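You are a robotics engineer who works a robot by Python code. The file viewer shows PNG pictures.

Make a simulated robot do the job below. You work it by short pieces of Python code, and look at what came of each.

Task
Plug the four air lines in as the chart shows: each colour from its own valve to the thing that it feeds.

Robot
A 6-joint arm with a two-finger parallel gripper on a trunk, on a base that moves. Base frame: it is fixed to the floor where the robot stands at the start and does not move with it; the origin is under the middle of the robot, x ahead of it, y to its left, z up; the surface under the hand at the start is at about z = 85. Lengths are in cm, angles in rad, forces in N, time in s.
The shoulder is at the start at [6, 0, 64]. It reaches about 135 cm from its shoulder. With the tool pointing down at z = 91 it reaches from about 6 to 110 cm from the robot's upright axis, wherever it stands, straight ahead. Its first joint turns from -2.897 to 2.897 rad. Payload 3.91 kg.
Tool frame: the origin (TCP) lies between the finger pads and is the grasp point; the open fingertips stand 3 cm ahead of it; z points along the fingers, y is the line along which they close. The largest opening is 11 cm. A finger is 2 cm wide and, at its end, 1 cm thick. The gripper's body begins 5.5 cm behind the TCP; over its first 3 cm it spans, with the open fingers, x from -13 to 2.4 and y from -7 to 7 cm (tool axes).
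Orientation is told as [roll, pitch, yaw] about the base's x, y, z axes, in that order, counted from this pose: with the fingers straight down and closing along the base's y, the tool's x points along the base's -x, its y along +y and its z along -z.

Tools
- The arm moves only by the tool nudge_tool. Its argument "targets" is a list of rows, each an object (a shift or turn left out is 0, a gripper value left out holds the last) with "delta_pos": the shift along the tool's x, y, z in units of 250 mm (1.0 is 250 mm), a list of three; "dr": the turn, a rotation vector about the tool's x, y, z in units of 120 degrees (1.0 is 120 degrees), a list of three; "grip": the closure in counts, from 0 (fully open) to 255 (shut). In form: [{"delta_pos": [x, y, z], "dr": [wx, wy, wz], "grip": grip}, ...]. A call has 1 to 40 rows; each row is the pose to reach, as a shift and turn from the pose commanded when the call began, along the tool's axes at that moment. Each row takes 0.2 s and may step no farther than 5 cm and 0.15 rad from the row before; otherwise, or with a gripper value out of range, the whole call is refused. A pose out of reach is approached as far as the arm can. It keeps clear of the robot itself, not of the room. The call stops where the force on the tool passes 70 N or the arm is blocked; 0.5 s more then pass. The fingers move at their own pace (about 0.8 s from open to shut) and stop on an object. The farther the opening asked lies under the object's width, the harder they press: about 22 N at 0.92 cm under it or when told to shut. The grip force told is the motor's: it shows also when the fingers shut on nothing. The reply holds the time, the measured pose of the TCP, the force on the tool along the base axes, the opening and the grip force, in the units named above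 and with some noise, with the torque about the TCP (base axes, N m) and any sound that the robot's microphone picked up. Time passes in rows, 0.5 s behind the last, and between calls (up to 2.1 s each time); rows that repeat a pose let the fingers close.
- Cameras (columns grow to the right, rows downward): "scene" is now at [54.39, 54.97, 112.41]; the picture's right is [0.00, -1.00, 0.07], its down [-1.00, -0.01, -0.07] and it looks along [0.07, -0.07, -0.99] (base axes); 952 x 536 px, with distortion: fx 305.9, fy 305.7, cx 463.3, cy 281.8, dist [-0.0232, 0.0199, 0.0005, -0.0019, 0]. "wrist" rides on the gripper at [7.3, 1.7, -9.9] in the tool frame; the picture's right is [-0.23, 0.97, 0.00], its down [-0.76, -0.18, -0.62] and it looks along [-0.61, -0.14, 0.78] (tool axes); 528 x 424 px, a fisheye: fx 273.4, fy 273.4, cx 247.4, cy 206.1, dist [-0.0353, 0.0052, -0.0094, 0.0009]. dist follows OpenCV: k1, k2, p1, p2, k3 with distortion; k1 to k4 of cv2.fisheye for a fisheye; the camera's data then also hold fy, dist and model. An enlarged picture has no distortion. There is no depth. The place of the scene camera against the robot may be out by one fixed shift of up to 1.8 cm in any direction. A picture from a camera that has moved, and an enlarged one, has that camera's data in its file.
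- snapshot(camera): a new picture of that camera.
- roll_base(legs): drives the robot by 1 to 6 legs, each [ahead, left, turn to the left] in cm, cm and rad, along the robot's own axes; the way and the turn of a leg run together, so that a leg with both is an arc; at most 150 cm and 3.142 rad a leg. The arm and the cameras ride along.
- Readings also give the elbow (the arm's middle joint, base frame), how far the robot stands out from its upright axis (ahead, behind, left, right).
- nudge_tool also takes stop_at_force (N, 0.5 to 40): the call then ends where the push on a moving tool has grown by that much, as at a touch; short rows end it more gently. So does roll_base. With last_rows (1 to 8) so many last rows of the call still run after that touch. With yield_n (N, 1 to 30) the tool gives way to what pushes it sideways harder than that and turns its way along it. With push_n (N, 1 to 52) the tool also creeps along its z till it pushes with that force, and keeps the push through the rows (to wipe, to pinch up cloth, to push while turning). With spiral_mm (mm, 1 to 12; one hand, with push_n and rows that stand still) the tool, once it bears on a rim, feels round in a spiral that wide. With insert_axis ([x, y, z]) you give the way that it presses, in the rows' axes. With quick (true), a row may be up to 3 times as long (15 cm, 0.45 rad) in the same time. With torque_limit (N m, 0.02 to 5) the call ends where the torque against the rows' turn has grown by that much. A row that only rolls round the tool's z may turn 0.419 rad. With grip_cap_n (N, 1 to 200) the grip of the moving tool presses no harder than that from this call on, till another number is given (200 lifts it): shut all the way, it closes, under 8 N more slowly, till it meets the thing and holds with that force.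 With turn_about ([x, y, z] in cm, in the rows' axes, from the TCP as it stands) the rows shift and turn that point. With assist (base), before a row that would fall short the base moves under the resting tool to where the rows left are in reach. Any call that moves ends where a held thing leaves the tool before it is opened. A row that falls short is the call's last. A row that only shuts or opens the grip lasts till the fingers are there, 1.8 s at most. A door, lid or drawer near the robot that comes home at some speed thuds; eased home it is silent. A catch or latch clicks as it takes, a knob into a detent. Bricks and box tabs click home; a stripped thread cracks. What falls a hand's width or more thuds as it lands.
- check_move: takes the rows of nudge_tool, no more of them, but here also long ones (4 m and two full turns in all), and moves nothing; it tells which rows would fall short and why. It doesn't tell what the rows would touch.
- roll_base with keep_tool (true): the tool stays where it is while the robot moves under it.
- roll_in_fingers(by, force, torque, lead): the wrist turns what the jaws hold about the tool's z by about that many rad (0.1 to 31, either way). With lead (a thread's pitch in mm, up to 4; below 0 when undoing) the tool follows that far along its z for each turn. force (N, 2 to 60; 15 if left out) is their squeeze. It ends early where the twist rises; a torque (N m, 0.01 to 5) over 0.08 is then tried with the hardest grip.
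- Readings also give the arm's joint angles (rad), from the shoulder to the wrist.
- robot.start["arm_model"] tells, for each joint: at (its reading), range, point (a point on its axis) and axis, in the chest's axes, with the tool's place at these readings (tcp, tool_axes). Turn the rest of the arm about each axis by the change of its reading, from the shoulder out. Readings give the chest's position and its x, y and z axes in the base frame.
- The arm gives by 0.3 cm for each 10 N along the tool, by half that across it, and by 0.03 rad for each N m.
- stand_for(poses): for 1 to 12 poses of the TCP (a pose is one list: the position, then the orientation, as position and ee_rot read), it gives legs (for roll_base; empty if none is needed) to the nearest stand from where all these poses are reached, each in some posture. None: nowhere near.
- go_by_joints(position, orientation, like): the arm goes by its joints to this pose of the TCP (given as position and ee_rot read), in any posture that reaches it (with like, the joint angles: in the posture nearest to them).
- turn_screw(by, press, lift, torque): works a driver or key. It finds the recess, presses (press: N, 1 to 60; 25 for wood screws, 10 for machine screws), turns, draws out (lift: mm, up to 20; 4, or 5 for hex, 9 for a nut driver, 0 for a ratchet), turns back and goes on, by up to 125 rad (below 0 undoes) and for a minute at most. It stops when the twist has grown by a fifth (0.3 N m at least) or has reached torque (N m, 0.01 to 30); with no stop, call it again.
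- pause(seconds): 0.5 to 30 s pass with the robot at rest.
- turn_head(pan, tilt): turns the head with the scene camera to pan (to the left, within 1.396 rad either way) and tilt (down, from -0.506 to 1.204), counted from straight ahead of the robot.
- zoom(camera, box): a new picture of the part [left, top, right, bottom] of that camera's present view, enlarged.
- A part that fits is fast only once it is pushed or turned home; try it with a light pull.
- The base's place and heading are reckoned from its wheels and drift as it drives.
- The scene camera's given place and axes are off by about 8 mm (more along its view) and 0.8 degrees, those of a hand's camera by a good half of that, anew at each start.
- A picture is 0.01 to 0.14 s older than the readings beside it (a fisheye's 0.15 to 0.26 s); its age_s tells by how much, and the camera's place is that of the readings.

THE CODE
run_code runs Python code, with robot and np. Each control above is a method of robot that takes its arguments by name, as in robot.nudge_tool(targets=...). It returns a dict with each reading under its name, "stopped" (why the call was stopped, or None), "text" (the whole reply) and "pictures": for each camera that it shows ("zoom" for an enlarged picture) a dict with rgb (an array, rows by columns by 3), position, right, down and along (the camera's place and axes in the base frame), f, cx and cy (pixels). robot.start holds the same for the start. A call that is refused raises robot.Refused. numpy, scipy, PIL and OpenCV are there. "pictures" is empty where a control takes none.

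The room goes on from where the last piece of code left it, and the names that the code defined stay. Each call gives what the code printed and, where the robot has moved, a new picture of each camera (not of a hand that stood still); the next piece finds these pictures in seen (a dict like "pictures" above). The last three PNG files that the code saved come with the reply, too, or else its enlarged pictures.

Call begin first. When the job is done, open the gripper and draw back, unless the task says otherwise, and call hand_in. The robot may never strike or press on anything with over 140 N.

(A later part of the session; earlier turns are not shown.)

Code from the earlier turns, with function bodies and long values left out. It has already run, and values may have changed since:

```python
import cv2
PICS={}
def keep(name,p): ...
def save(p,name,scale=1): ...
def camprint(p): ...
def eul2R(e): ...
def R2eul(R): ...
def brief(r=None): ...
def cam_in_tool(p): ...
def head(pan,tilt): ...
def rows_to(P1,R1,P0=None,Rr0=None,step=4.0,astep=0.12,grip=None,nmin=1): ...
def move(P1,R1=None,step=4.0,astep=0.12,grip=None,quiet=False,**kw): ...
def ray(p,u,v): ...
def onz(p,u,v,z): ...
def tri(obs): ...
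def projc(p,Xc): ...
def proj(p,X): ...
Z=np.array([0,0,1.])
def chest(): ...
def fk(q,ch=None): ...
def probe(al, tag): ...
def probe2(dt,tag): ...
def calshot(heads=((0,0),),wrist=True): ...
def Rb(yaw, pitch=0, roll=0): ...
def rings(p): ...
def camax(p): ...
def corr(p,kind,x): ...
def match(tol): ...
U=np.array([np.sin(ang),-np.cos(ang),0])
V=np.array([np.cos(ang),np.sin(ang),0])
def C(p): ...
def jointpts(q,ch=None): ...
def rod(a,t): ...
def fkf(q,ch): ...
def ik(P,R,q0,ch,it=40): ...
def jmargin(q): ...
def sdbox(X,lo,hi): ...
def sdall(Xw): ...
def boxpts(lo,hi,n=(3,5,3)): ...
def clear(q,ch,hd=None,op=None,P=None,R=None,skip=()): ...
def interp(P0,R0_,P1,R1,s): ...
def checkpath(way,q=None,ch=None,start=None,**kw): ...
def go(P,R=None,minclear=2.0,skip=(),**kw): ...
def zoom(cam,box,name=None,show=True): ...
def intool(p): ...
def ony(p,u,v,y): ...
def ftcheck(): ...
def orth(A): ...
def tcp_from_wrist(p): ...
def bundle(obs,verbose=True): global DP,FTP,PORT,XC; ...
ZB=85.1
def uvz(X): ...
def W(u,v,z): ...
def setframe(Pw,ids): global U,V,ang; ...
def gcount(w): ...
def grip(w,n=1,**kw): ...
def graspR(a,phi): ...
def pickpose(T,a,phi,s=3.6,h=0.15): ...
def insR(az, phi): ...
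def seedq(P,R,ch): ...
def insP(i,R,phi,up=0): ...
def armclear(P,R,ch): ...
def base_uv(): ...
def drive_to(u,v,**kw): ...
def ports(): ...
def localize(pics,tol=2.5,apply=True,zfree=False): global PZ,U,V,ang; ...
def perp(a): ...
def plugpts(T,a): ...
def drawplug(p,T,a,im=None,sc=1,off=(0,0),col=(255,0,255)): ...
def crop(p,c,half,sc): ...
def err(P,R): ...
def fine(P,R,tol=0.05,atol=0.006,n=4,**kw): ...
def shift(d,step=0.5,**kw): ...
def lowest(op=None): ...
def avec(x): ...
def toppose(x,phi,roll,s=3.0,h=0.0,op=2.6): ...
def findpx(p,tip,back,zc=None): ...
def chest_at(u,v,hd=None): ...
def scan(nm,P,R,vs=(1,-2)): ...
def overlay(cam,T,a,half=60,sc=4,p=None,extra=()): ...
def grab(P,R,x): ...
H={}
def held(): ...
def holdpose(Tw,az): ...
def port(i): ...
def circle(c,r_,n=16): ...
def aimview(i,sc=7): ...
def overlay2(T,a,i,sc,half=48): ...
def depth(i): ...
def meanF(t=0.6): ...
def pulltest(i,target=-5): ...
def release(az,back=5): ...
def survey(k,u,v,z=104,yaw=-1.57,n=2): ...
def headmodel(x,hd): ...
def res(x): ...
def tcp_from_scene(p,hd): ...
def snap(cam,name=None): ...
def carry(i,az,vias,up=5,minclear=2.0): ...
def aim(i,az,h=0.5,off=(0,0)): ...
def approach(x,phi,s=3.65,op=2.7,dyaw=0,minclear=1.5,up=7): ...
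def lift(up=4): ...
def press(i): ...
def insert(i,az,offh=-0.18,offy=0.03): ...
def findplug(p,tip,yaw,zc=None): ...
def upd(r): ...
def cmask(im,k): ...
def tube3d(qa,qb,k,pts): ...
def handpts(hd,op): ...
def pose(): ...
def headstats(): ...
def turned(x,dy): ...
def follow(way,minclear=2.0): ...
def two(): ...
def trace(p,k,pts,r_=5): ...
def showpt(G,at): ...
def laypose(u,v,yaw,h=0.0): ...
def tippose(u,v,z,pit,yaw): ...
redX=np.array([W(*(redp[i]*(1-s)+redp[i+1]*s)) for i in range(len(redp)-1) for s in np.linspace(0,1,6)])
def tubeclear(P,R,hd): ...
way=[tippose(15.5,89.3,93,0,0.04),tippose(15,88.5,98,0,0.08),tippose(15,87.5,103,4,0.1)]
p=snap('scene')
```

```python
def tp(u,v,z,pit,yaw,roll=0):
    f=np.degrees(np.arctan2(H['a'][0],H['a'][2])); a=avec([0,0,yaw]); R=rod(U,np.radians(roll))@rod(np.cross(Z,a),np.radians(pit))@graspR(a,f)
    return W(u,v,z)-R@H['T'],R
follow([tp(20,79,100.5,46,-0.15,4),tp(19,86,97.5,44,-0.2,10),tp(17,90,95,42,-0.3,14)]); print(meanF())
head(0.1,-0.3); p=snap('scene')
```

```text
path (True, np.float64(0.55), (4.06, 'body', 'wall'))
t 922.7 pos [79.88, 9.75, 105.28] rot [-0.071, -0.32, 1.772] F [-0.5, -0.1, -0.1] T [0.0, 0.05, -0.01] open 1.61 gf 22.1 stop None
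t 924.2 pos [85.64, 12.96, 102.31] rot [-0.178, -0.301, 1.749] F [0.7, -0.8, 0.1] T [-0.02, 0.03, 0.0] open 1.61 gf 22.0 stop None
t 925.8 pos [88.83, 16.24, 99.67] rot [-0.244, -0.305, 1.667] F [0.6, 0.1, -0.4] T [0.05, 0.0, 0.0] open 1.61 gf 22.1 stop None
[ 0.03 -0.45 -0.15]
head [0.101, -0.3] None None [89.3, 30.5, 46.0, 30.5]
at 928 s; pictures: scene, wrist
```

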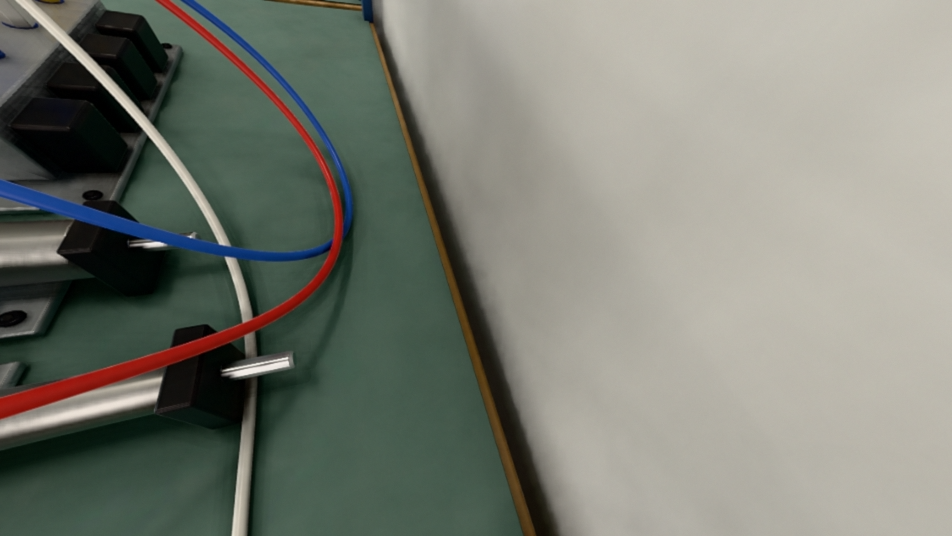

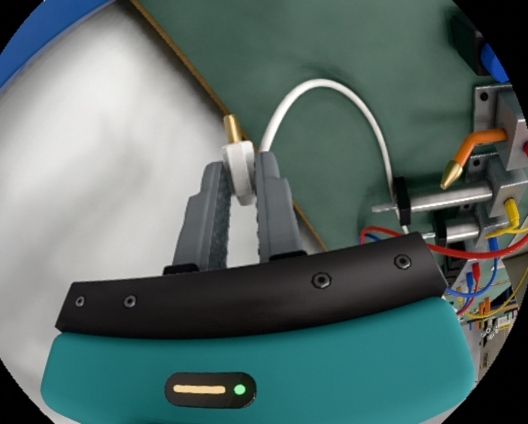

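```python
pw=snap('wrist'); qw=C(pw)
for px in [(403,225),(392,180),(382,135),(362,100),(325,82),(295,95),(275,122),(265,148)]:
    o,d=ray(qw,*px); print(px,[uvz(o+d*((z_-o[2])/d[2])).round(1).tolist() for z_ in (85.4,88,91)])
print('cam',uvz(o),'tip',uvz(held()[0]))
z=zoom('wrist',[150,40,450,290]); save(z,'a')
qs=C(p)
for px in [(30,5),(100,75),(170,155),(230,255),(248,320),(250,400),(240,530)]:
    o,d=ray(qs,*px); print(px,[uvz(o+d*((z_-o[2])/d[2])).round(1).tolist() for z_ in (85.4,88,91)])
head(0.1,0.1); save(snap('scene'),'b')
```

```text
(403, 225) [[-17.4, 81.2, 85.4], [-12.2, 81.4, 88.0], [-6.3, 81.6, 91.0]]
(392, 180) [[-4.7, 82.2, 85.4], [-1.1, 82.2, 88.0], [3.0, 82.3, 91.0]]
(382, 135) [[3.4, 82.4, 85.4], [6.0, 82.4, 88.0], [8.9, 82.5, 91.0]]
(362, 100) [[8.3, 83.4, 85.4], [10.3, 83.4, 88.0], [12.5, 83.3, 91.0]]
(325, 82) [[11.2, 86.1, 85.4], [12.8, 85.7, 88.0], [14.7, 85.2, 91.0]]
(295, 95) [[10.8, 89.2, 85.4], [12.4, 88.4, 88.0], [14.3, 87.5, 91.0]]
(275, 122) [[8.4, 92.4, 85.4], [10.3, 91.2, 88.0], [12.6, 89.8, 91.0]]
(265, 148) [[5.3, 95.2, 85.4], [7.6, 93.7, 88.0], [10.3, 91.9, 91.0]]
cam [ 23.988  82.742 106.287] tip [16.931 90.034 94.944]
(30, 5) [[-57.4, 57.8, 85.4], [-49.9, 62.0, 88.0], [-41.3, 66.7, 91.0]]
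(100, 75) [[-43.2, 66.3, 85.4], [-37.5, 69.4, 88.0], [-31.0, 72.9, 91.0]]
(170, 155) [[-29.4, 74.2, 85.4], [-25.5, 76.3, 88.0], [-20.9, 78.6, 91.0]]
(230, 255) [[-16.6, 80.1, 85.4], [-14.2, 81.4, 88.0], [-11.6, 82.9, 91.0]]
(248, 320) [[-10.6, 81.8, 85.4], [-9.0, 82.9, 88.0], [-7.2, 84.1, 91.0]]
(250, 400) [[-5.1, 82.3, 85.4], [-4.2, 83.3, 88.0], [-3.2, 84.5, 91.0]]
(240, 530) [[1.1, 82.4, 85.4], [1.2, 83.4, 88.0], [1.3, 84.6, 91.0]]
head [0.101, 0.099] None None [89.3, 30.5, 43.7, 30.5]
at 929 s; pictures: scene, wrist, a.png, b.png
```

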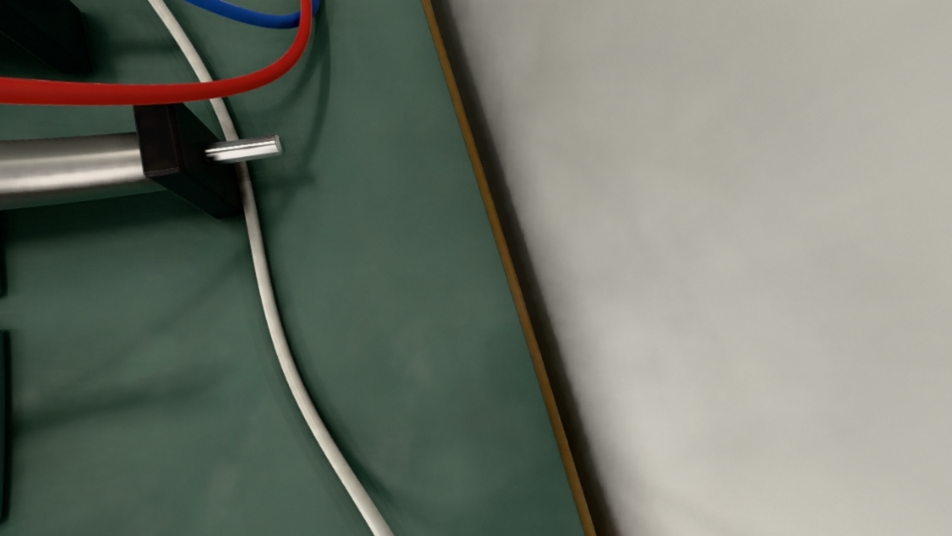

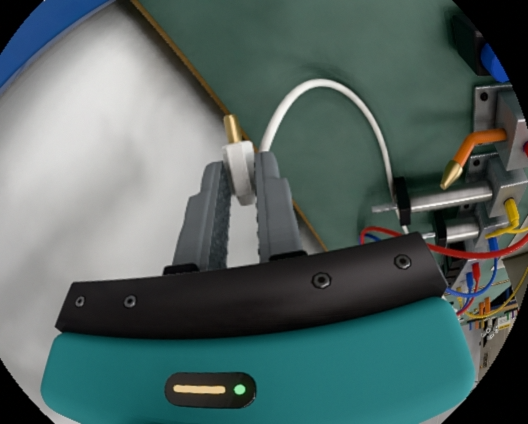

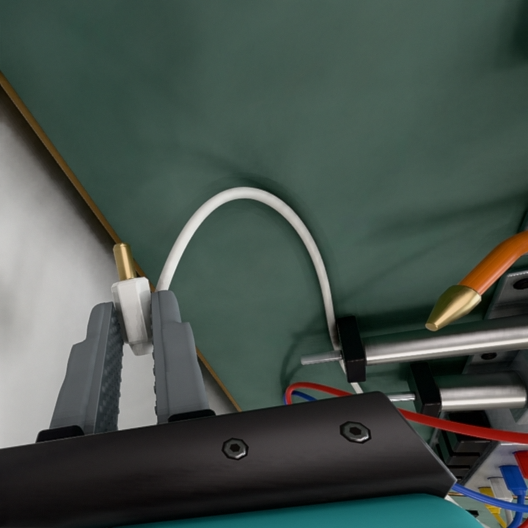

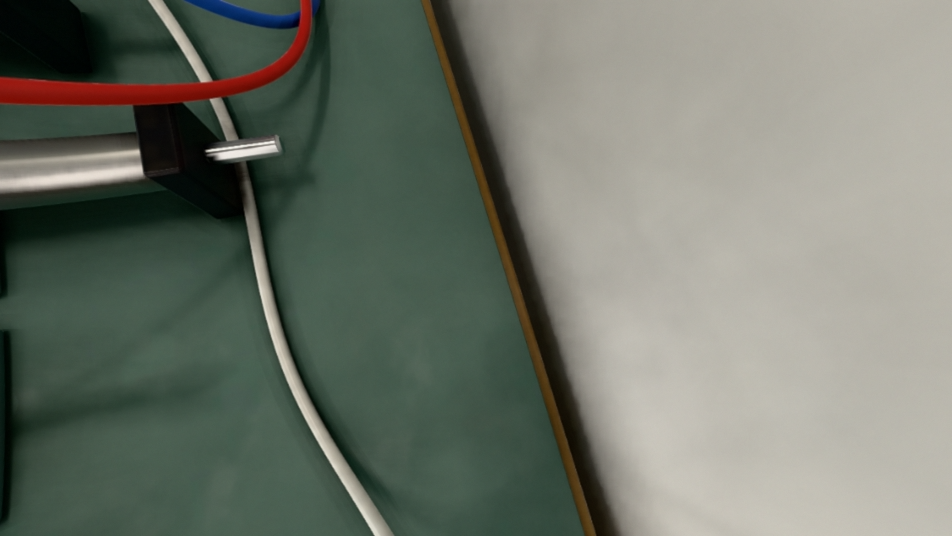

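```python
head(1.2,0.4)
az=np.pi-0.45
for w_ in [tp(19,86,98,42,-0.2,10),tp(21,79,102.5,42,-0.25,3),tp(20.5,72,104,48,-0.4),tp(17.5,67.5,101.5,66,-0.45)]:
    follow([w_]); F=meanF(); print(F)
    if np.linalg.norm(F)>1.8: break
z=zoom('wrist',[100,40,450,320]); save(z,'a')
```

```text
head [1.201, 0.4] None None [89.3, 30.5, 41.7, 30.5]
path (True, np.float64(0.69), (5.73, 'body', 'wall'))
t 931.8 pos [85.83, 13.08, 102.65] rot [-0.173, -0.268, 1.745] F [0.2, -1.1, -0.5] T [-0.02, 0.03, 0.01] open 1.61 gf 21.8 stop None
[-0.71  0.01 -0.3 ]
path (True, np.float64(0.51), (8.37, 'wrist', 'sign'))
t 934.3 pos [80.66, 9.07, 106.95] rot [-0.056, -0.255, 1.664] F [-0.3, 0.5, -0.7] T [-0.03, 0.0, 0.01] open 1.61 gf 22.0 stop None
[-0.07  0.17 -0.21]
path (True, np.float64(0.53), (13.89, 'body', 'sign'))
t 936.3 pos [74.14, 7.0, 108.88] rot [0.002, -0.34, 1.5] F [-1.2, 0.2, -0.2] T [0.01, -0.03, 0.0] open 1.61 gf 22.0 stop None
[-0.37  0.02 -0.29]
path (True, np.float64(0.6), (17.87, 'upper', 'bench'))
t 938.7 pos [68.8, 6.73, 106.5] rot [-0.002, -0.655, 1.454] F [0.9, -0.2, -0.6] T [-0.05, 0.01, 0.01] open 1.61 gf 22.0 stop None
[ 0.23  0.37 -0.24]
at 939 s; pictures: scene, wrist, a.png
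```

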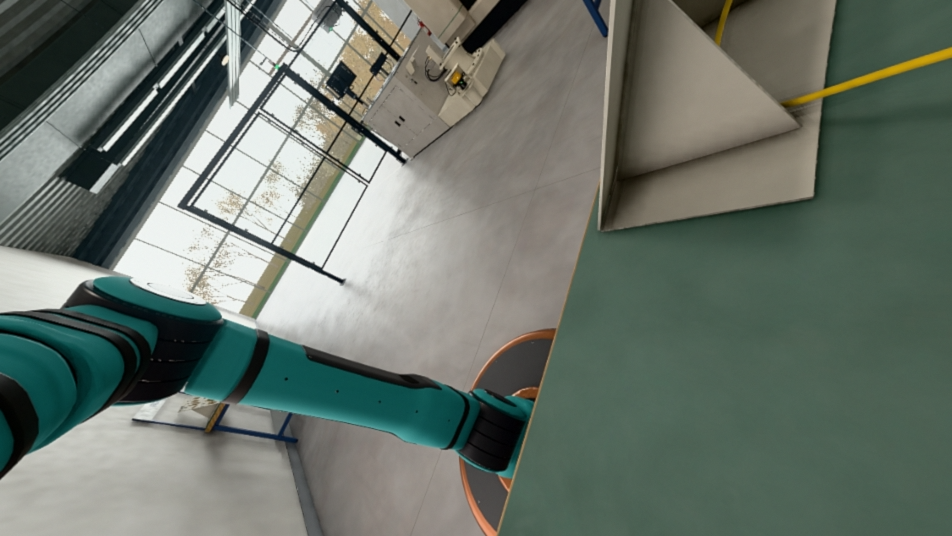

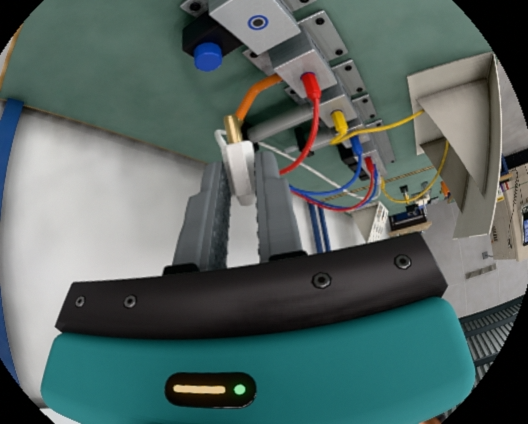

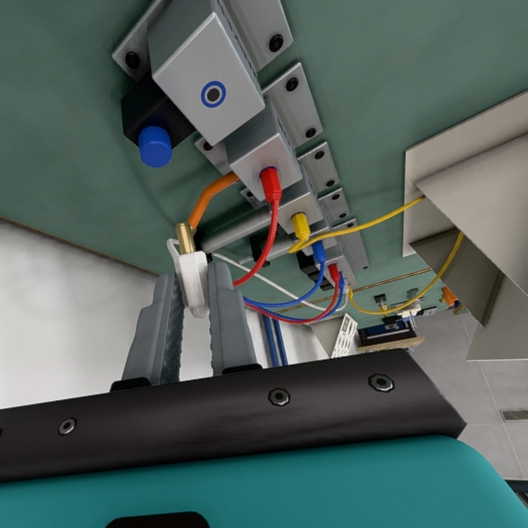

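```python
for w_ in [tp(15,66.3,97.5,82,-0.45),holdpose(port(7)+[0,0,3],az)]:
    follow([w_]); F=meanF(); print(F)
    if np.linalg.norm(F)>2.5: raise Exception('tight')
aim(7,az,off=(-0.05*np.cos(az),-0.05*np.sin(az)))
```

```text
path (True, np.float64(0.68), (13.59, 'body', 'knob'))
t 940.8 pos [66.66, 7.44, 102.42] rot [0.006, -0.935, 1.448] F [0.1, -0.9, -0.2] T [-0.01, -0.01, 0.0] open 1.61 gf 22.0 stop None
[ 0.28  0.21 -0.38]
path (True, np.float64(0.56), (8.73, 'body', 'devs'))
t 943.3 pos [65.69, 7.73, 97.73] rot [0.0, -1.074, 1.451] F [-0.4, 0.5, -0.2] T [-0.05, -0.03, -0.01] open 1.61 gf 22.0 stop None
[ 0.14 -0.04 -0.3 ]
fine 3 [0.006 0.025 0.076] 0.0044
tip-port [0.036 0.016 0.585] axis [-0.004  0.003 -1.   ]
t 947.8 pos [65.94, 7.54, 95.21] rot [-0.002, -1.079, 1.452] F [-0.9, -0.4, -0.1] T [-0.01, 0.02, 0.0] open 1.61 gf 21.7 stop None
at 948 s; pictures: scene, wrist, a.png
```

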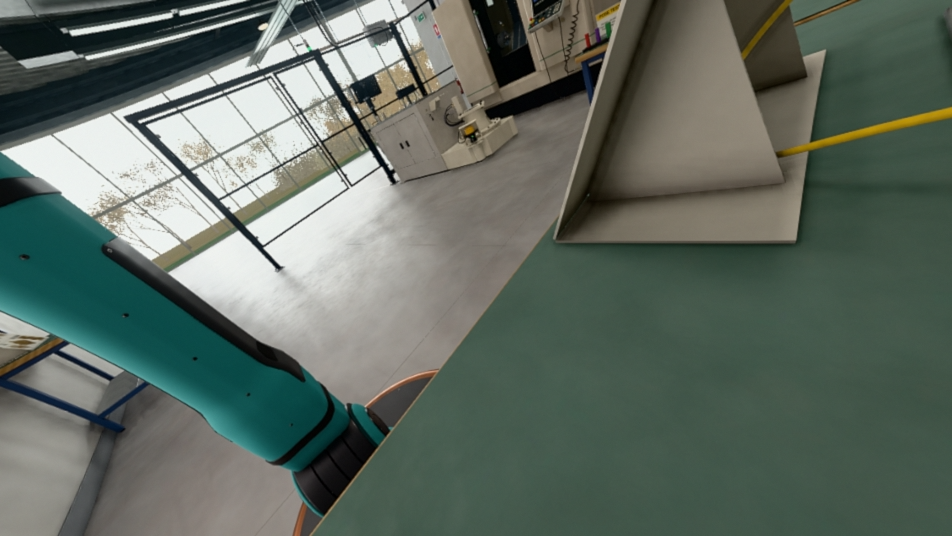

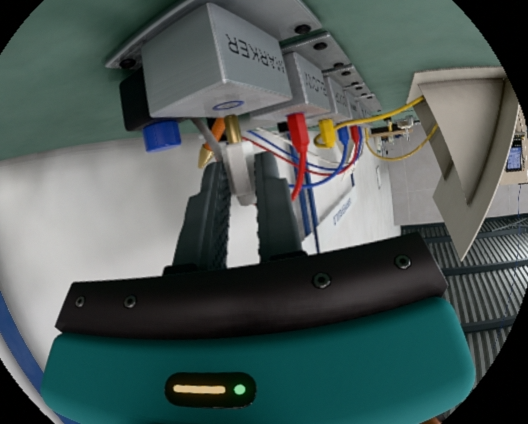

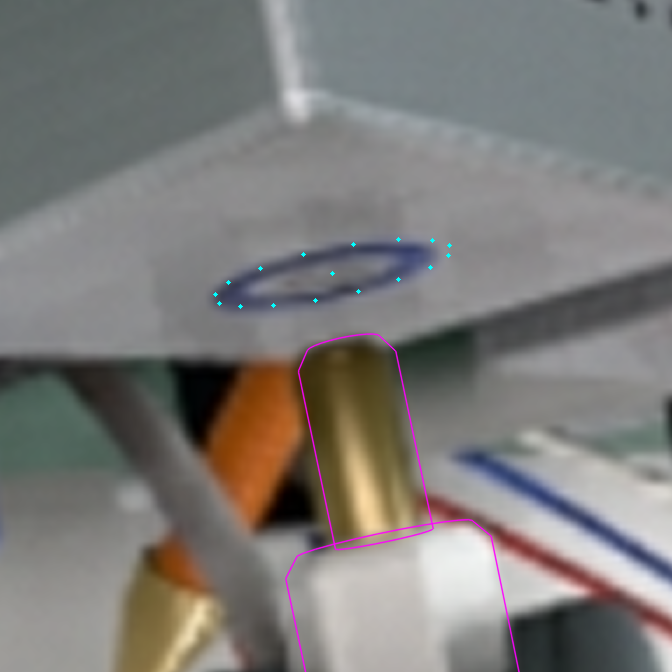

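```python
z=zoom('wrist',[170,100,320,275]); save(z,'a')
head(0.75,0.4); save(snap('scene'),'b'); print(meanF())
```

```text
head [0.749, 0.4] None None [67.0, 30.5, 30.5, 30.5]
[-0.05 -0.45 -0.26]
at 950 s; pictures: scene, wrist, a.png, b.png
```

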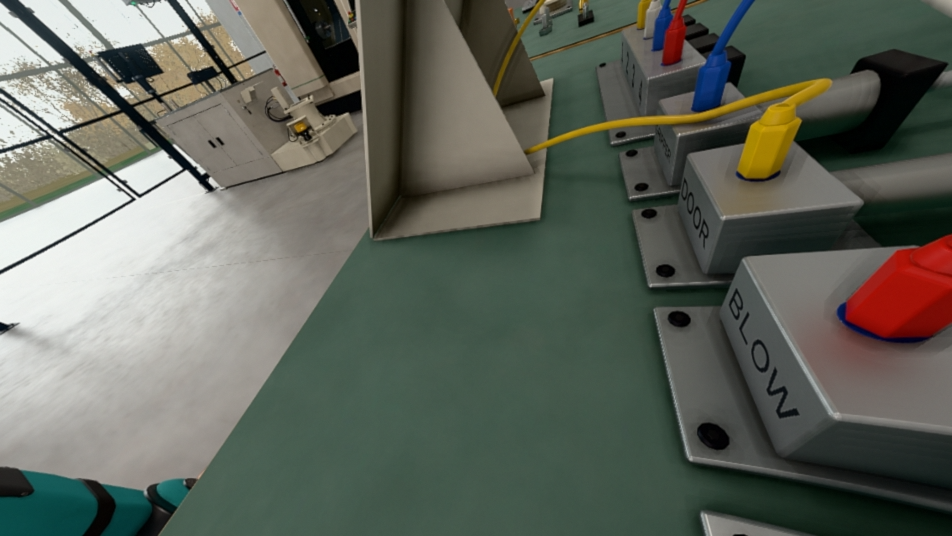

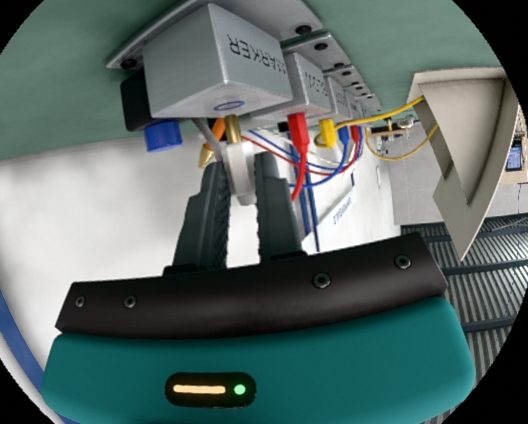

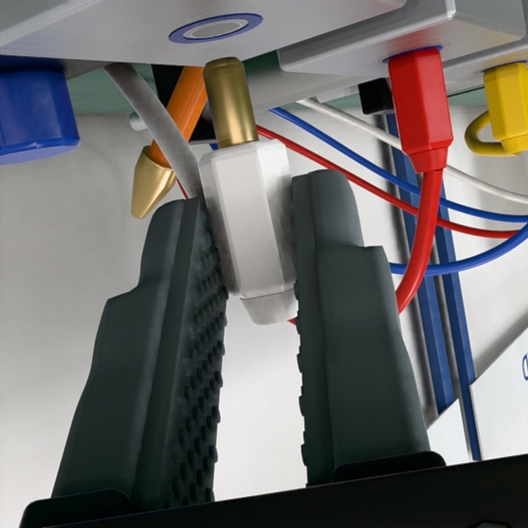

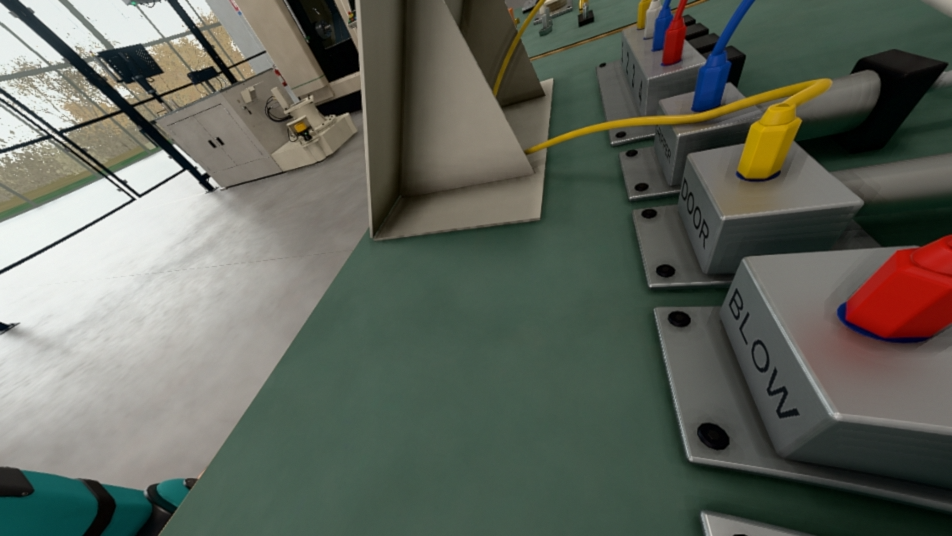

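```python
print(checkpath([holdpose(port(7)+[0,0,-2.3],az)],skip=('fing',))[:3])
res_=insert(7,az,offh=-0.04,offy=-0.02); print(res_)
if res_=='snap' and pulltest(7): release(az)
```

```text
(True, np.float64(0.49), (3.7, 'wcam', 'bench'))
fine 2 [-0.039  0.013 -0.059] 0.0039
t 955.1 pos [65.82, 7.58, 94.06] rot [0.019, -1.08, 1.437] F [-1.1, 1.3, 0.4] T [0.1, 0.02, 0.04] open 1.61 gf 21.7 stop stopped in row 13: the force on the tool changed by as much as was asked; the commanded pose now lies on the row's line, as far along as the tool got
    {'stopped in row 13': "the force on the tool changed by as much as was asked; the commanded pose now lies on the row's line, as far along as the tool got"}
depth [-0.027  0.011 -0.512]
[-1.71  2.13 -0.2 ] [-0.021  0.006 -0.474]
t 961.3 pos [65.92, 7.62, 93.02] rot [0.005, -1.092, 1.45] F [-1.9, 5.7, 21.6] T [0.63, -0.04, 0.05] open 1.61 gf 21.5 stop None
    {'heard': 'snap'}
depth [-0.019  0.008 -1.623] snap
tip-port [-0.019  0.008 -1.623] axis [-0.016  0.005 -1.   ]
snap
  Fz [-2.27  5.8  21.32] depth -1.66
  Fz [-0.2   2.33 10.68] depth -1.67
  Fz [-0.41 -0.05 -5.82] depth -1.65
  rest [-2.67  1.48 -1.76]
t 966.7 pos [65.91, 7.58, 92.97] rot [0.014, -1.071, 1.432] F [0.6, 0.9, 0.6] T [-0.01, 0.0, -0.01] open 2.98 gf 0.1 stop None
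    {'mean force': [-1.12, 0.64, -0.47]}
clear (6.88, 'wcam', 'bench') jm 0.52
t 968.3 pos [65.42, 3.47, 95.5] rot [0.014, -1.074, 1.435] F [0.4, 0.1, 0.8] T [-0.02, 0.02, -0.02] open 2.98 gf 0.1 stop None
at 968 s; pictures: scene, wrist, a.png
```

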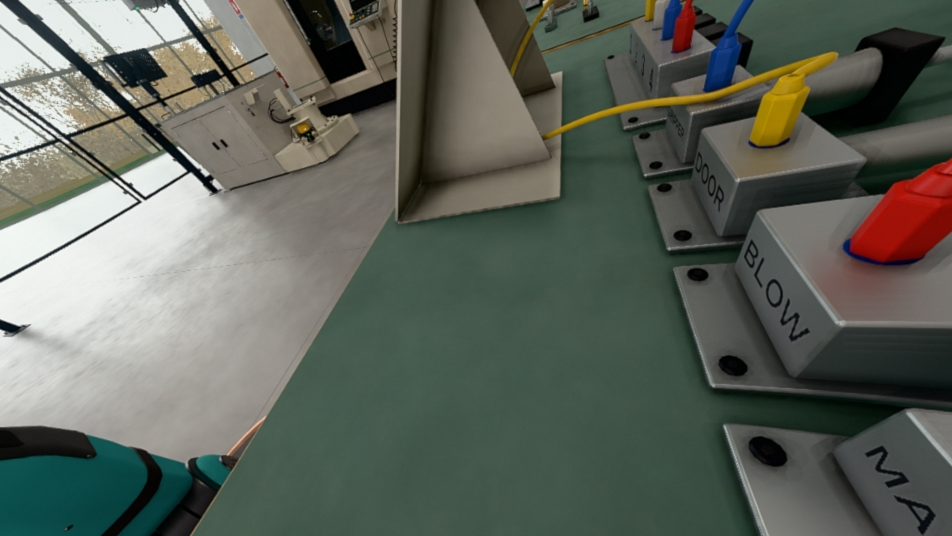

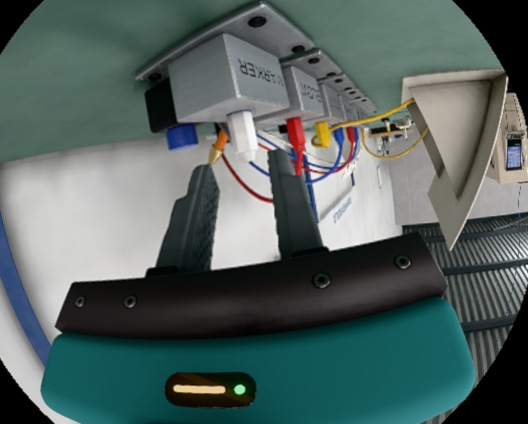

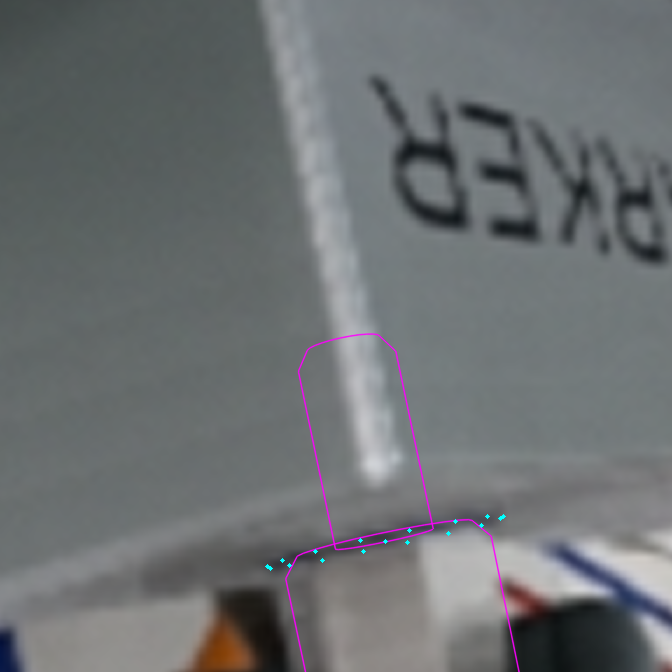

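```python
Pc,Rc=pose(); go(Pc+4*U-2*V+7*Z,Rc,skip=('fing',),quiet=True)
go(W(24,66,108),Rb(1.57,0),skip=('fing',),quiet=True); head(0,0)
go(W(22,80,107),Rb(1.57,0),skip=('fing',),quiet=True); upd(robot.pause(seconds=0.6)); pa=snap('scene'); PICS['wa']=pa; save(pa,'a')
go(W(18,62,108),Rb(1.57,0),skip=('fing',),quiet=True); upd(robot.pause(seconds=0.6)); pb=snap('scene'); PICS['wb']=pb
```

```text
head [-0.002, 0.0] None None [71.6, 30.5, 31.1, 30.5]
at 978 s; pictures: scene, wrist, a.png
```

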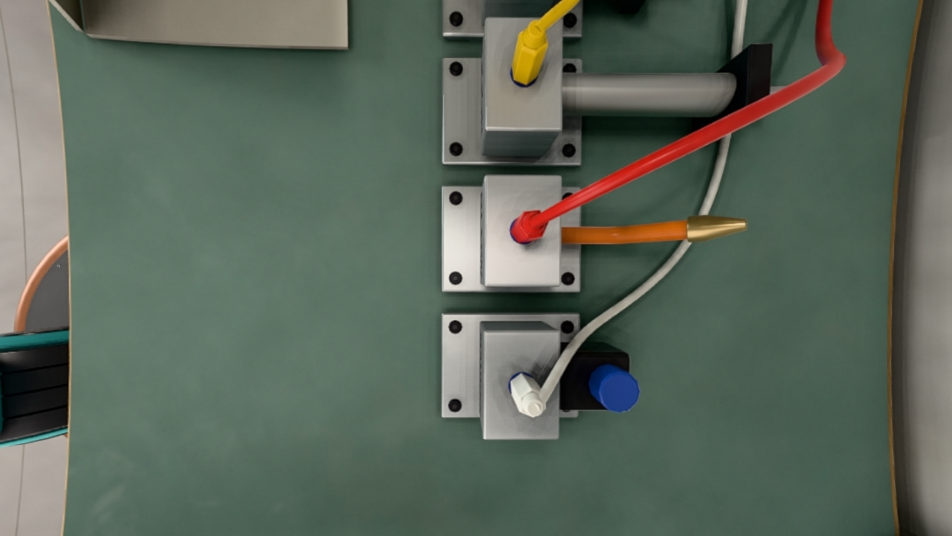

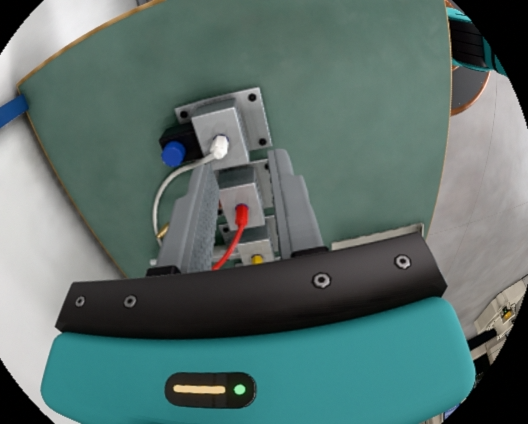

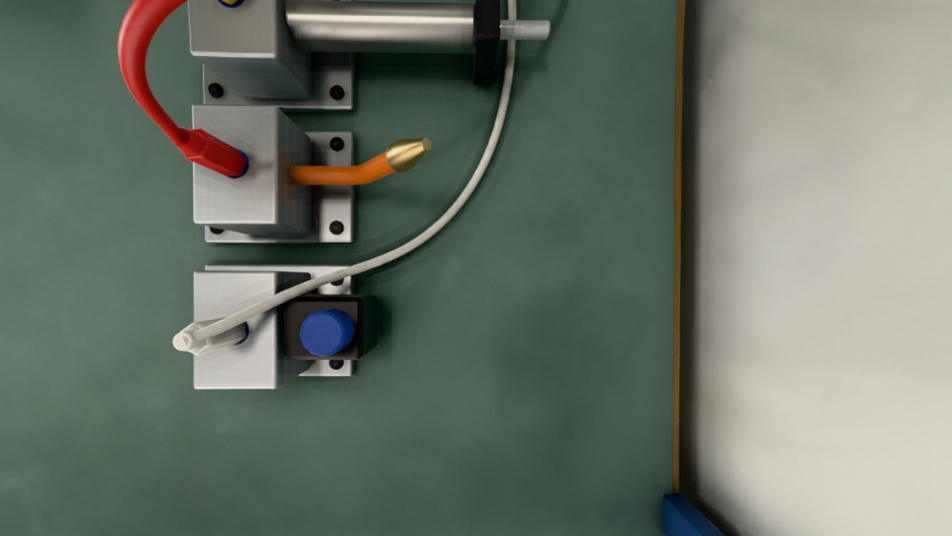

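```python
z=zoom('scene',[480,290,680,440]); save(z,'a')
qa,qb=C(pa),C(pb)
def wmask(im):
    f=im.astype(float); return (f.min(2)>120)&((f.max(2)-f.min(2))<30)
# polyline of the white line in both views
A=np.array([(186,342),(205,333),(230,321),(260,307),(300,289),(345,272),(385,258),(420,240),(450,213),(477,178),(495,140),(507,90),(511,50)],float)
B=np.array([(534,409),(543,396),(552,381),(563,361),(578,340),(600,320),(635,296),(668,265),(690,240),(706,207),(720,170),(727,135)],float)
Bd=np.concatenate([B[i]+(B[i+1]-B[i])*np.linspace(0,1,30)[:,None] for i in range(len(B)-1)])
WL=[]
for px in A:
    o,d=ray(qa,*px); zs=np.arange(ZB,98,0.02); X=o+d*((zs-o[2])/d[2])[:,None]; pp=proj(qb,X)
    D=np.linalg.norm(pp[:,None]-Bd[None],axis=2).min(1); j=D.argmin(); WL.append(uvz(X[j])); print(px,uvz(X[j]).round(2),D[j].round(1))
WL=np.array(WL); print(np.r_[0,np.cumsum(np.linalg.norm(np.diff(WL,axis=0),axis=1))].round(1))
import inspect
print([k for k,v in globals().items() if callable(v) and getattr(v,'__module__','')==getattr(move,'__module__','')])
```

```text
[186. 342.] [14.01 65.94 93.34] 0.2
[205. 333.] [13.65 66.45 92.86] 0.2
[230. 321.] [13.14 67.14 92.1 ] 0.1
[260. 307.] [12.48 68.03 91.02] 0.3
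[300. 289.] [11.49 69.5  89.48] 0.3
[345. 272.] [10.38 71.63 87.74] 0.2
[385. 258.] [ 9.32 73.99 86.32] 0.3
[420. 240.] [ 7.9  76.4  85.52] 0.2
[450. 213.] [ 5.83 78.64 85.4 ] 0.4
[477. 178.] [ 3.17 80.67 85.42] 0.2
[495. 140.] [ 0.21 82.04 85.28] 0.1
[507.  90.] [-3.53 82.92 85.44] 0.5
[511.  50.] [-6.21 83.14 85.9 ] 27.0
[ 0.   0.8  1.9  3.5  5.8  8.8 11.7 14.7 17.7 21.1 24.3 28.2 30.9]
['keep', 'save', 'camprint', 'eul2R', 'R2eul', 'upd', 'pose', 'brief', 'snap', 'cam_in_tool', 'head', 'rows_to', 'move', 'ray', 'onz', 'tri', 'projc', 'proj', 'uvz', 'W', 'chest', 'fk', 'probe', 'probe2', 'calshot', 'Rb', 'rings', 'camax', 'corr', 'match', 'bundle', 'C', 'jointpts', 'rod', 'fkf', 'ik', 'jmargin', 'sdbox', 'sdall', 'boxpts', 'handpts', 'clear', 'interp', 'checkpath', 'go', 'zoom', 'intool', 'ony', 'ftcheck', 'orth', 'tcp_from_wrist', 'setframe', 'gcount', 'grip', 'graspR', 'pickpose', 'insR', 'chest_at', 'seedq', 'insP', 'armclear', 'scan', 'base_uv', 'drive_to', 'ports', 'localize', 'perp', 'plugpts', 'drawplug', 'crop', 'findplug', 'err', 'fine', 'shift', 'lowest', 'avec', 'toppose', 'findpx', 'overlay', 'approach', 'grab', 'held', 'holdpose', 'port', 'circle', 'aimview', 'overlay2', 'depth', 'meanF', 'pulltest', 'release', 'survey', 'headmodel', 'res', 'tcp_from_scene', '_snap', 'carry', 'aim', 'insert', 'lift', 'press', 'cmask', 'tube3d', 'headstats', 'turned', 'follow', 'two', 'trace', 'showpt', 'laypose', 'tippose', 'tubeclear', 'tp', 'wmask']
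at 978 s; pictures: a.png
```

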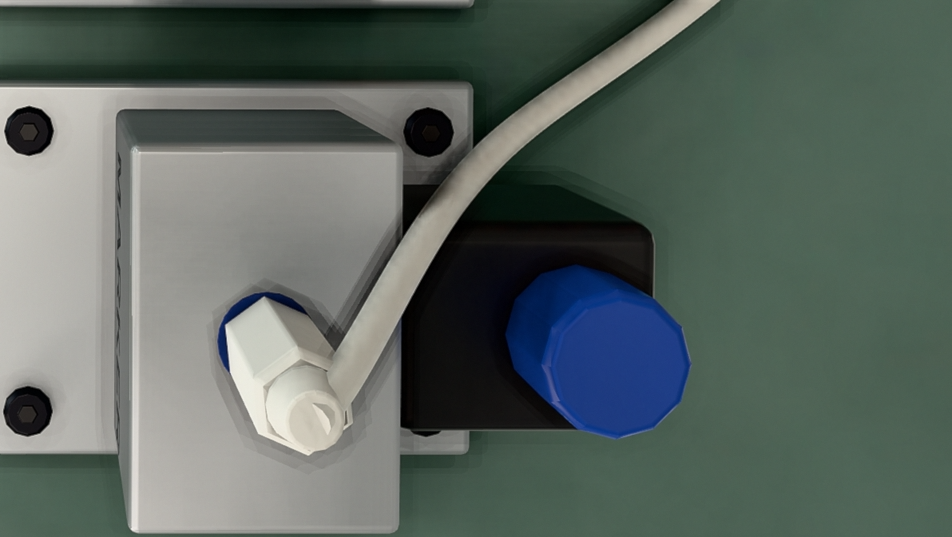

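```python
go(W(10,72,113),Rb(1.57,0),skip=('fing',),quiet=True)
go(W(-8,80,112),Rb(1.57,0),skip=('fing',),quiet=True); upd(robot.pause(seconds=0.6)); pc=snap('scene'); PICS['wc']=pc; save(pc,'a')
go(W(-22,82,112),Rb(1.57,0),skip=('fing',),quiet=True); upd(robot.pause(seconds=0.6)); pd=snap('scene'); PICS['wd']=pd
z=zoom('scene',[180,60,460,330]); save(z,'b')
```

```text
Traceback (most recent call last):
  File "code133", line 3, in <module>
    go(W(-22,82,112),Rb(1.57,0),skip=('fing',),quiet=True); upd(robot.pause(seconds=0.6)); pd=snap('scene'); PICS['wd']=pd
    ~~^^^^^^^^^^^^^^^^^^^^^^^^^^^^^^^^^^^^^^^^^^^^^^^^^^^^
  File "code16", line 76, in go
    if not ok or jm<0.02 or w[0]<minclear: raise Exception(('unsafe',ok,jm,w,q))
                                           ^^^^^^^^^^^^^^^^^^^^^^^^^^^^^^^^^^^^^
Exception: ('unsafe', True, np.float64(0.05), (1.8, 'upper', 'bench'), array([-0.839,  0.664,  0.   ,  0.522, -0.001,  1.954, -1.057]))
at 982 s; pictures: scene, wrist, a.png
```

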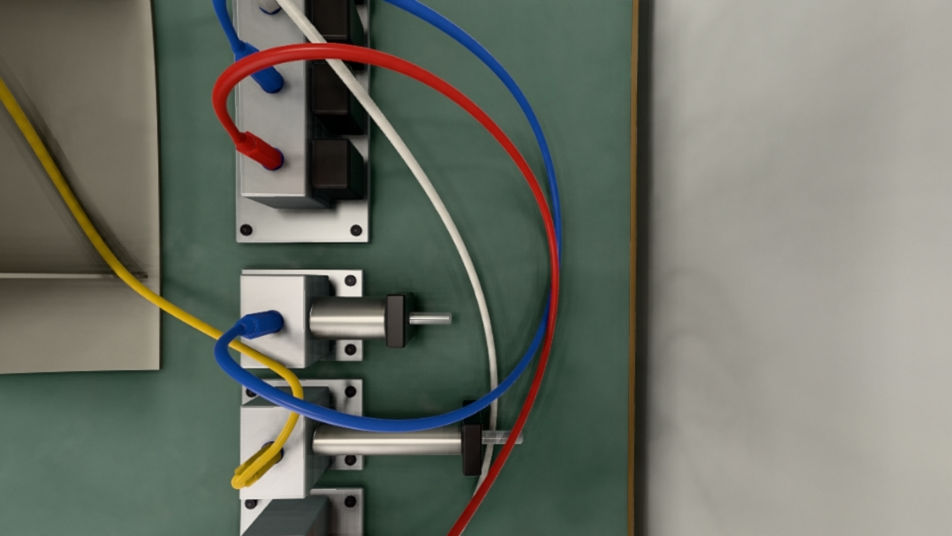

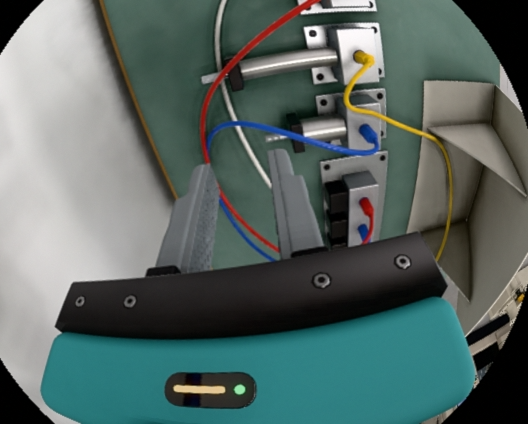

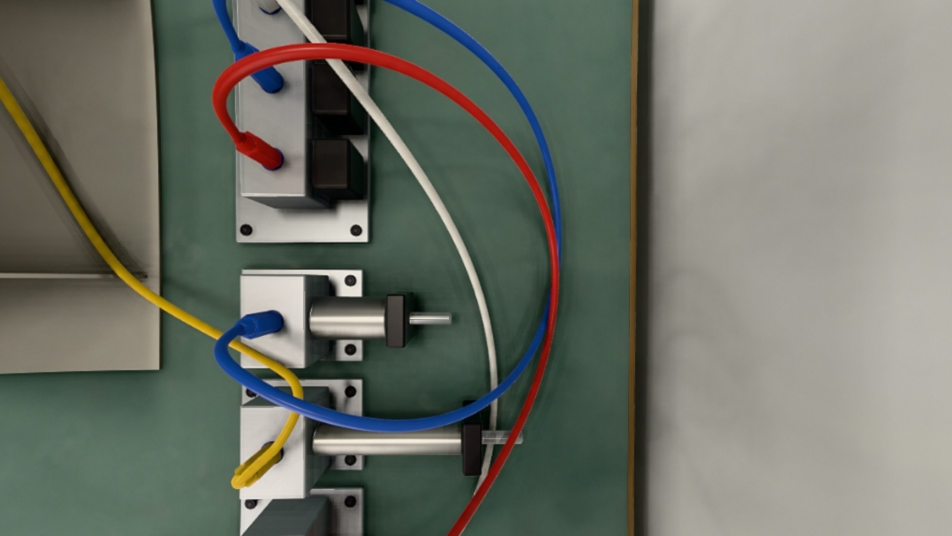

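```python
head(0.25,-0.45); pd=snap('scene'); PICS['wd']=pd
c_=proj(C(pd),W(-37,66,93))[0]; print(c_)
z=zoom('scene',[c_[0]-130,max(c_[1]-110,0),c_[0]+170,c_[1]+110]); save(z,'a')
```

```text
head [0.25, -0.45] None None [75.2, 30.5, 68.6, 30.5]
[398.814 271.647]
at 983 s; pictures: scene, wrist, a.png
```

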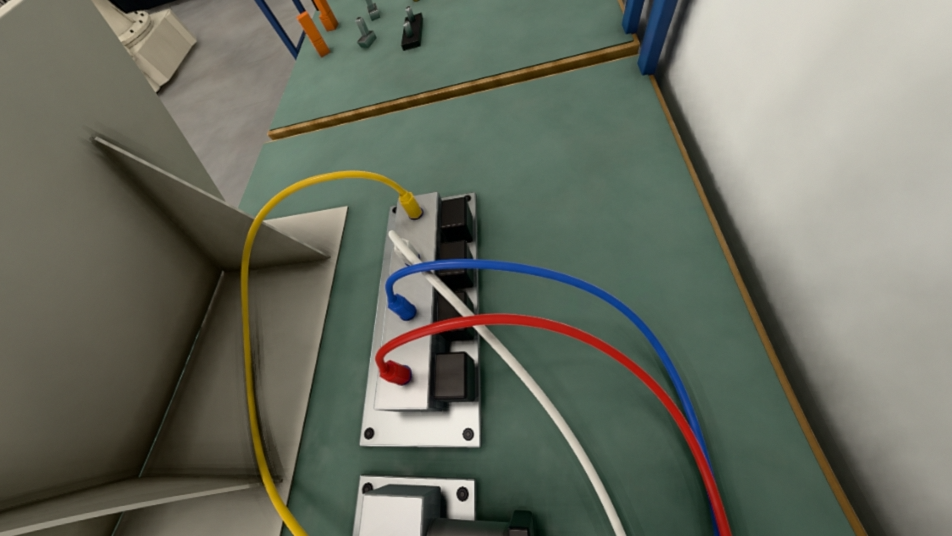

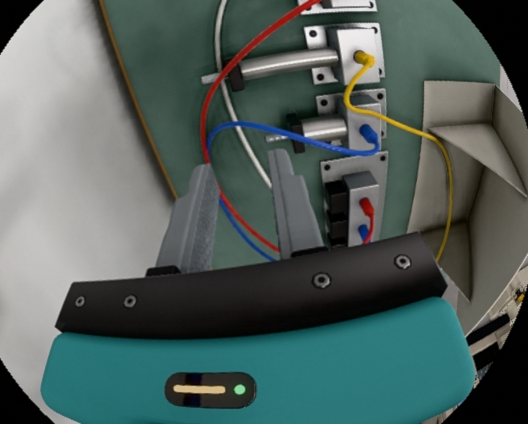

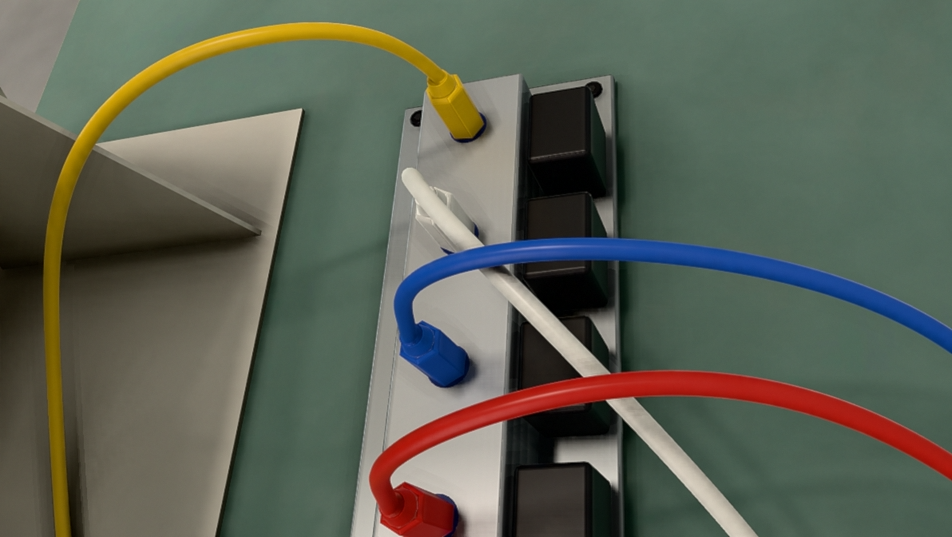

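```python
head(0,0); go(W(10,72,113),Rb(1.57,0),skip=('fing',),quiet=True); go(W(20,62,110),Rb(1.57,0),skip=('fing',),quiet=True)
Hn=W(13.97,65.88,93.45); G=W(12.82,67.57,91.57); e_=(G-Hn)*[1,1,0]; e_/=np.linalg.norm(e_); ax_=np.cross(e_,Z)   # turning about ax_ by + lifts the line
print(np.linalg.norm(G-Hn), e_@U,e_@V, np.degrees(np.arccos((G-Hn)[2]/np.linalg.norm(G-Hn))))
def pinchpose(G,e,lean,sg,beyond=0.55):
    l=np.radians(lean); z=-Z*np.cos(l)-e*np.sin(l); xx=sg*(e*np.cos(l)-Z*np.sin(l)); R=np.c_[xx,np.cross(z,xx),z]; return G-z*(3-beyond),R
def swing(P,R,Hn,ax,deg):
    Q=rod(ax,np.radians(deg)); return Hn+Q@(P-Hn),Q@R
for sg,hd in ((1,(0,0.4)),(-1,(1.39,0.4)),(-1,(-1.39,0.4))):
  for lean in (35,25):
    P,R=pinchpose(G,e_,lean,sg); pre=[(W(20,62,110),Rb(0,0))]+([(W(20,62,110),Rb(-1.57,0))] if sg>0 else [])
    c0=checkpath(pre+[(P-7*R[:,2],R)],skip=('fing',),hd=hd); 
    c1=checkpath([(P,R)]+[swing(P,R,Hn,ax_,d) for d in (20,40,60,80)],q=c0[3],start=(P-7*R[:,2],R),skip=('fing',),hd=hd)
    hp=np.concatenate([v for k,v in handpts(hd,1.8).items()])@R.T+P
    print(sg,hd,lean,c0[:3],c1[:3],c0[3].round(2),c1[3].round(2),'red',np.linalg.norm(hp[:,None]-redX[None],axis=2).min().round(1))
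```

```text
head [0.0, -0.002] None None [75.2, 30.5, 66.0, 30.5]
2.777228834647949 -0.5625776057018108 0.8267444814226569 132.60449959578852
1 (0, 0.4) 35 (True, np.float64(-0.02), (8.81, 'wrist', 'sign')) (True, np.float64(0.05), (2.86, 'wcam', 'nozzle')) [-0.56  0.36  0.    1.33 -0.23  2.02  2.74] [-0.33 -0.13  0.    2.01  0.67  0.69  2.15] red 1.8
1 (0, 0.4) 25 (True, np.float64(0.13), (10.61, 'body', 'nozzle')) (True, np.float64(0.2), (3.26, 'head', 'devs')) [-0.54  0.28  0.    1.39 -0.17  1.87  2.74] [-0.3  -0.16  0.    2.09  1.01  0.6   1.83] red 2.2
-1 (1.39, 0.4) 35 (True, np.float64(-0.02), (8.77, 'head', 'nozzle')) (True, np.float64(0.05), (1.97, 'head', 'nozzle')) [-0.56  0.36  0.    1.33 -0.23  2.02 -0.4 ] [-0.33 -0.13  0.    2.01  0.67  0.69 -1.  ] red 0.4
-1 (1.39, 0.4) 25 (True, np.float64(0.13), (10.61, 'body', 'nozzle')) (True, np.float64(0.2), (3.87, 'head', 'nozzle')) [-0.54  0.28  0.    1.39 -0.17  1.87 -0.4 ] [-0.3  -0.16  0.    2.09  1.01  0.6  -1.31] red 0.5
-1 (-1.39, 0.4) 35 (True, np.float64(-0.02), (6.96, 'head', 'wall')) (True, np.float64(0.05), (3.21, 'body', 'nozzle')) [-0.56  0.36  0.    1.33 -0.23  2.02 -0.4 ] [-0.33 -0.13  0.    2.01  0.67  0.69 -1.  ] red 1.8
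-1 (-1.39, 0.4) 25 (True, np.float64(0.13), (9.3, 'head', 'wall')) (True, np.float64(0.2), (4.26, 'body', 'nozzle')) [-0.54  0.28  0.    1.39 -0.17  1.87 -0.4 ] [-0.3  -0.16  0.    2.09  1.01  0.6  -1.31] red 2.2
at 988 s; pictures: scene, wrist
```

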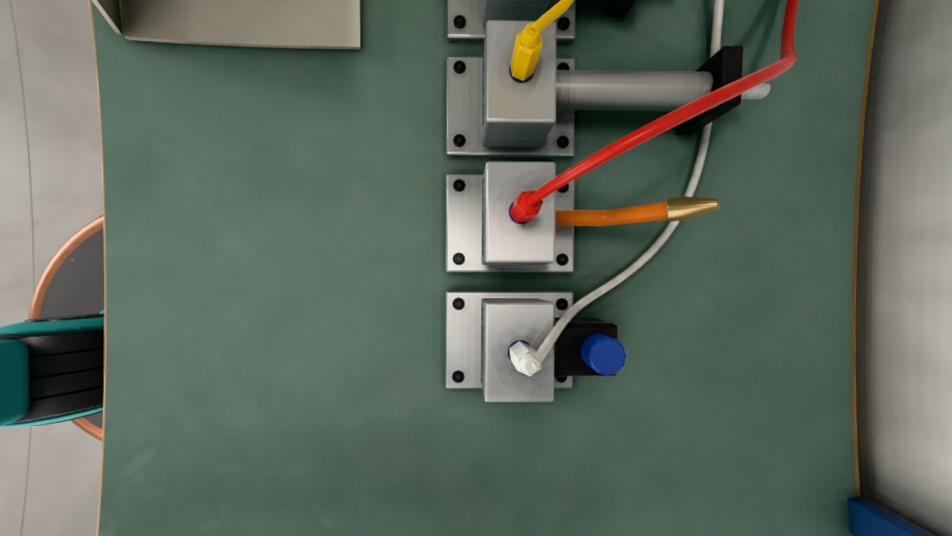

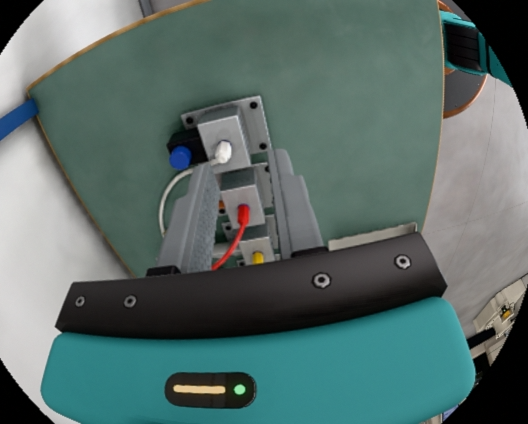

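```python
head(-1.39,0.4); grip(1.9)
P,R=pinchpose(G,e_,27,-1)
go(P-8*R[:,2]+2*Z,R,skip=('fing',)); go(P-2.8*R[:,2],R,skip=('fing',),step=1.2,stop_at_force=4); fine(P-2.8*R[:,2],R,tol=0.07,n=3)
def wview(name='a'):
    z=zoom('wrist',[165,70,325,250]); im=z['rgb'].copy(); save(im,name)
wview()
pw=snap('wrist'); q=C(pw); im,off=crop(q,proj(q,G)[0],(55,55),5)
for X,col in [(G,(255,0,255)),(Hn,(0,255,0))]+[(W(*w),(0,255,255)) for w in WL[2:6]]:
    px=(proj(q,X)[0]-off+0.5)*5-0.5; cv2.circle(im,(int(px[0]),int(px[1])),3,col,-1)
save(im,'b'); print(R.T@(G-pose()[0]))
```

```text
head [-1.389, 0.4] None None [66.6, 30.5, 32.5, 30.5]
t 990.4 pos [64.32, 3.03, 110.22] rot [-0.003, 0.003, 1.896] F [0.8, -0.6, 0.0] T [0.04, 0.0, 0.02] open 1.89 gf 0.0 stop None
    {'mean force': [-0.25, 0.39, 0.39]}
clear (8.42, 'head', 'wall') jm 0.05
t 993.0 pos [70.07, 15.27, 102.91] rot [-0.002, 0.473, 0.928] F [0.4, 0.2, -0.3] T [-0.05, 0.0, 0.01] open 1.89 gf 0.0 stop None
clear (6.56, 'body', 'nozzle') jm 0.12
t 996.3 pos [68.99, 13.44, 96.15] rot [0.0, 0.473, 0.927] F [-0.3, 0.2, 0.1] T [0.02, -0.01, 0.0] open 1.89 gf 0.1 stop None
fine 2 [-0.033  0.021  0.017] 0.0052
[ 0.024 -0.015  5.282]
at 998 s; pictures: scene, wrist, a.png, b.png
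```

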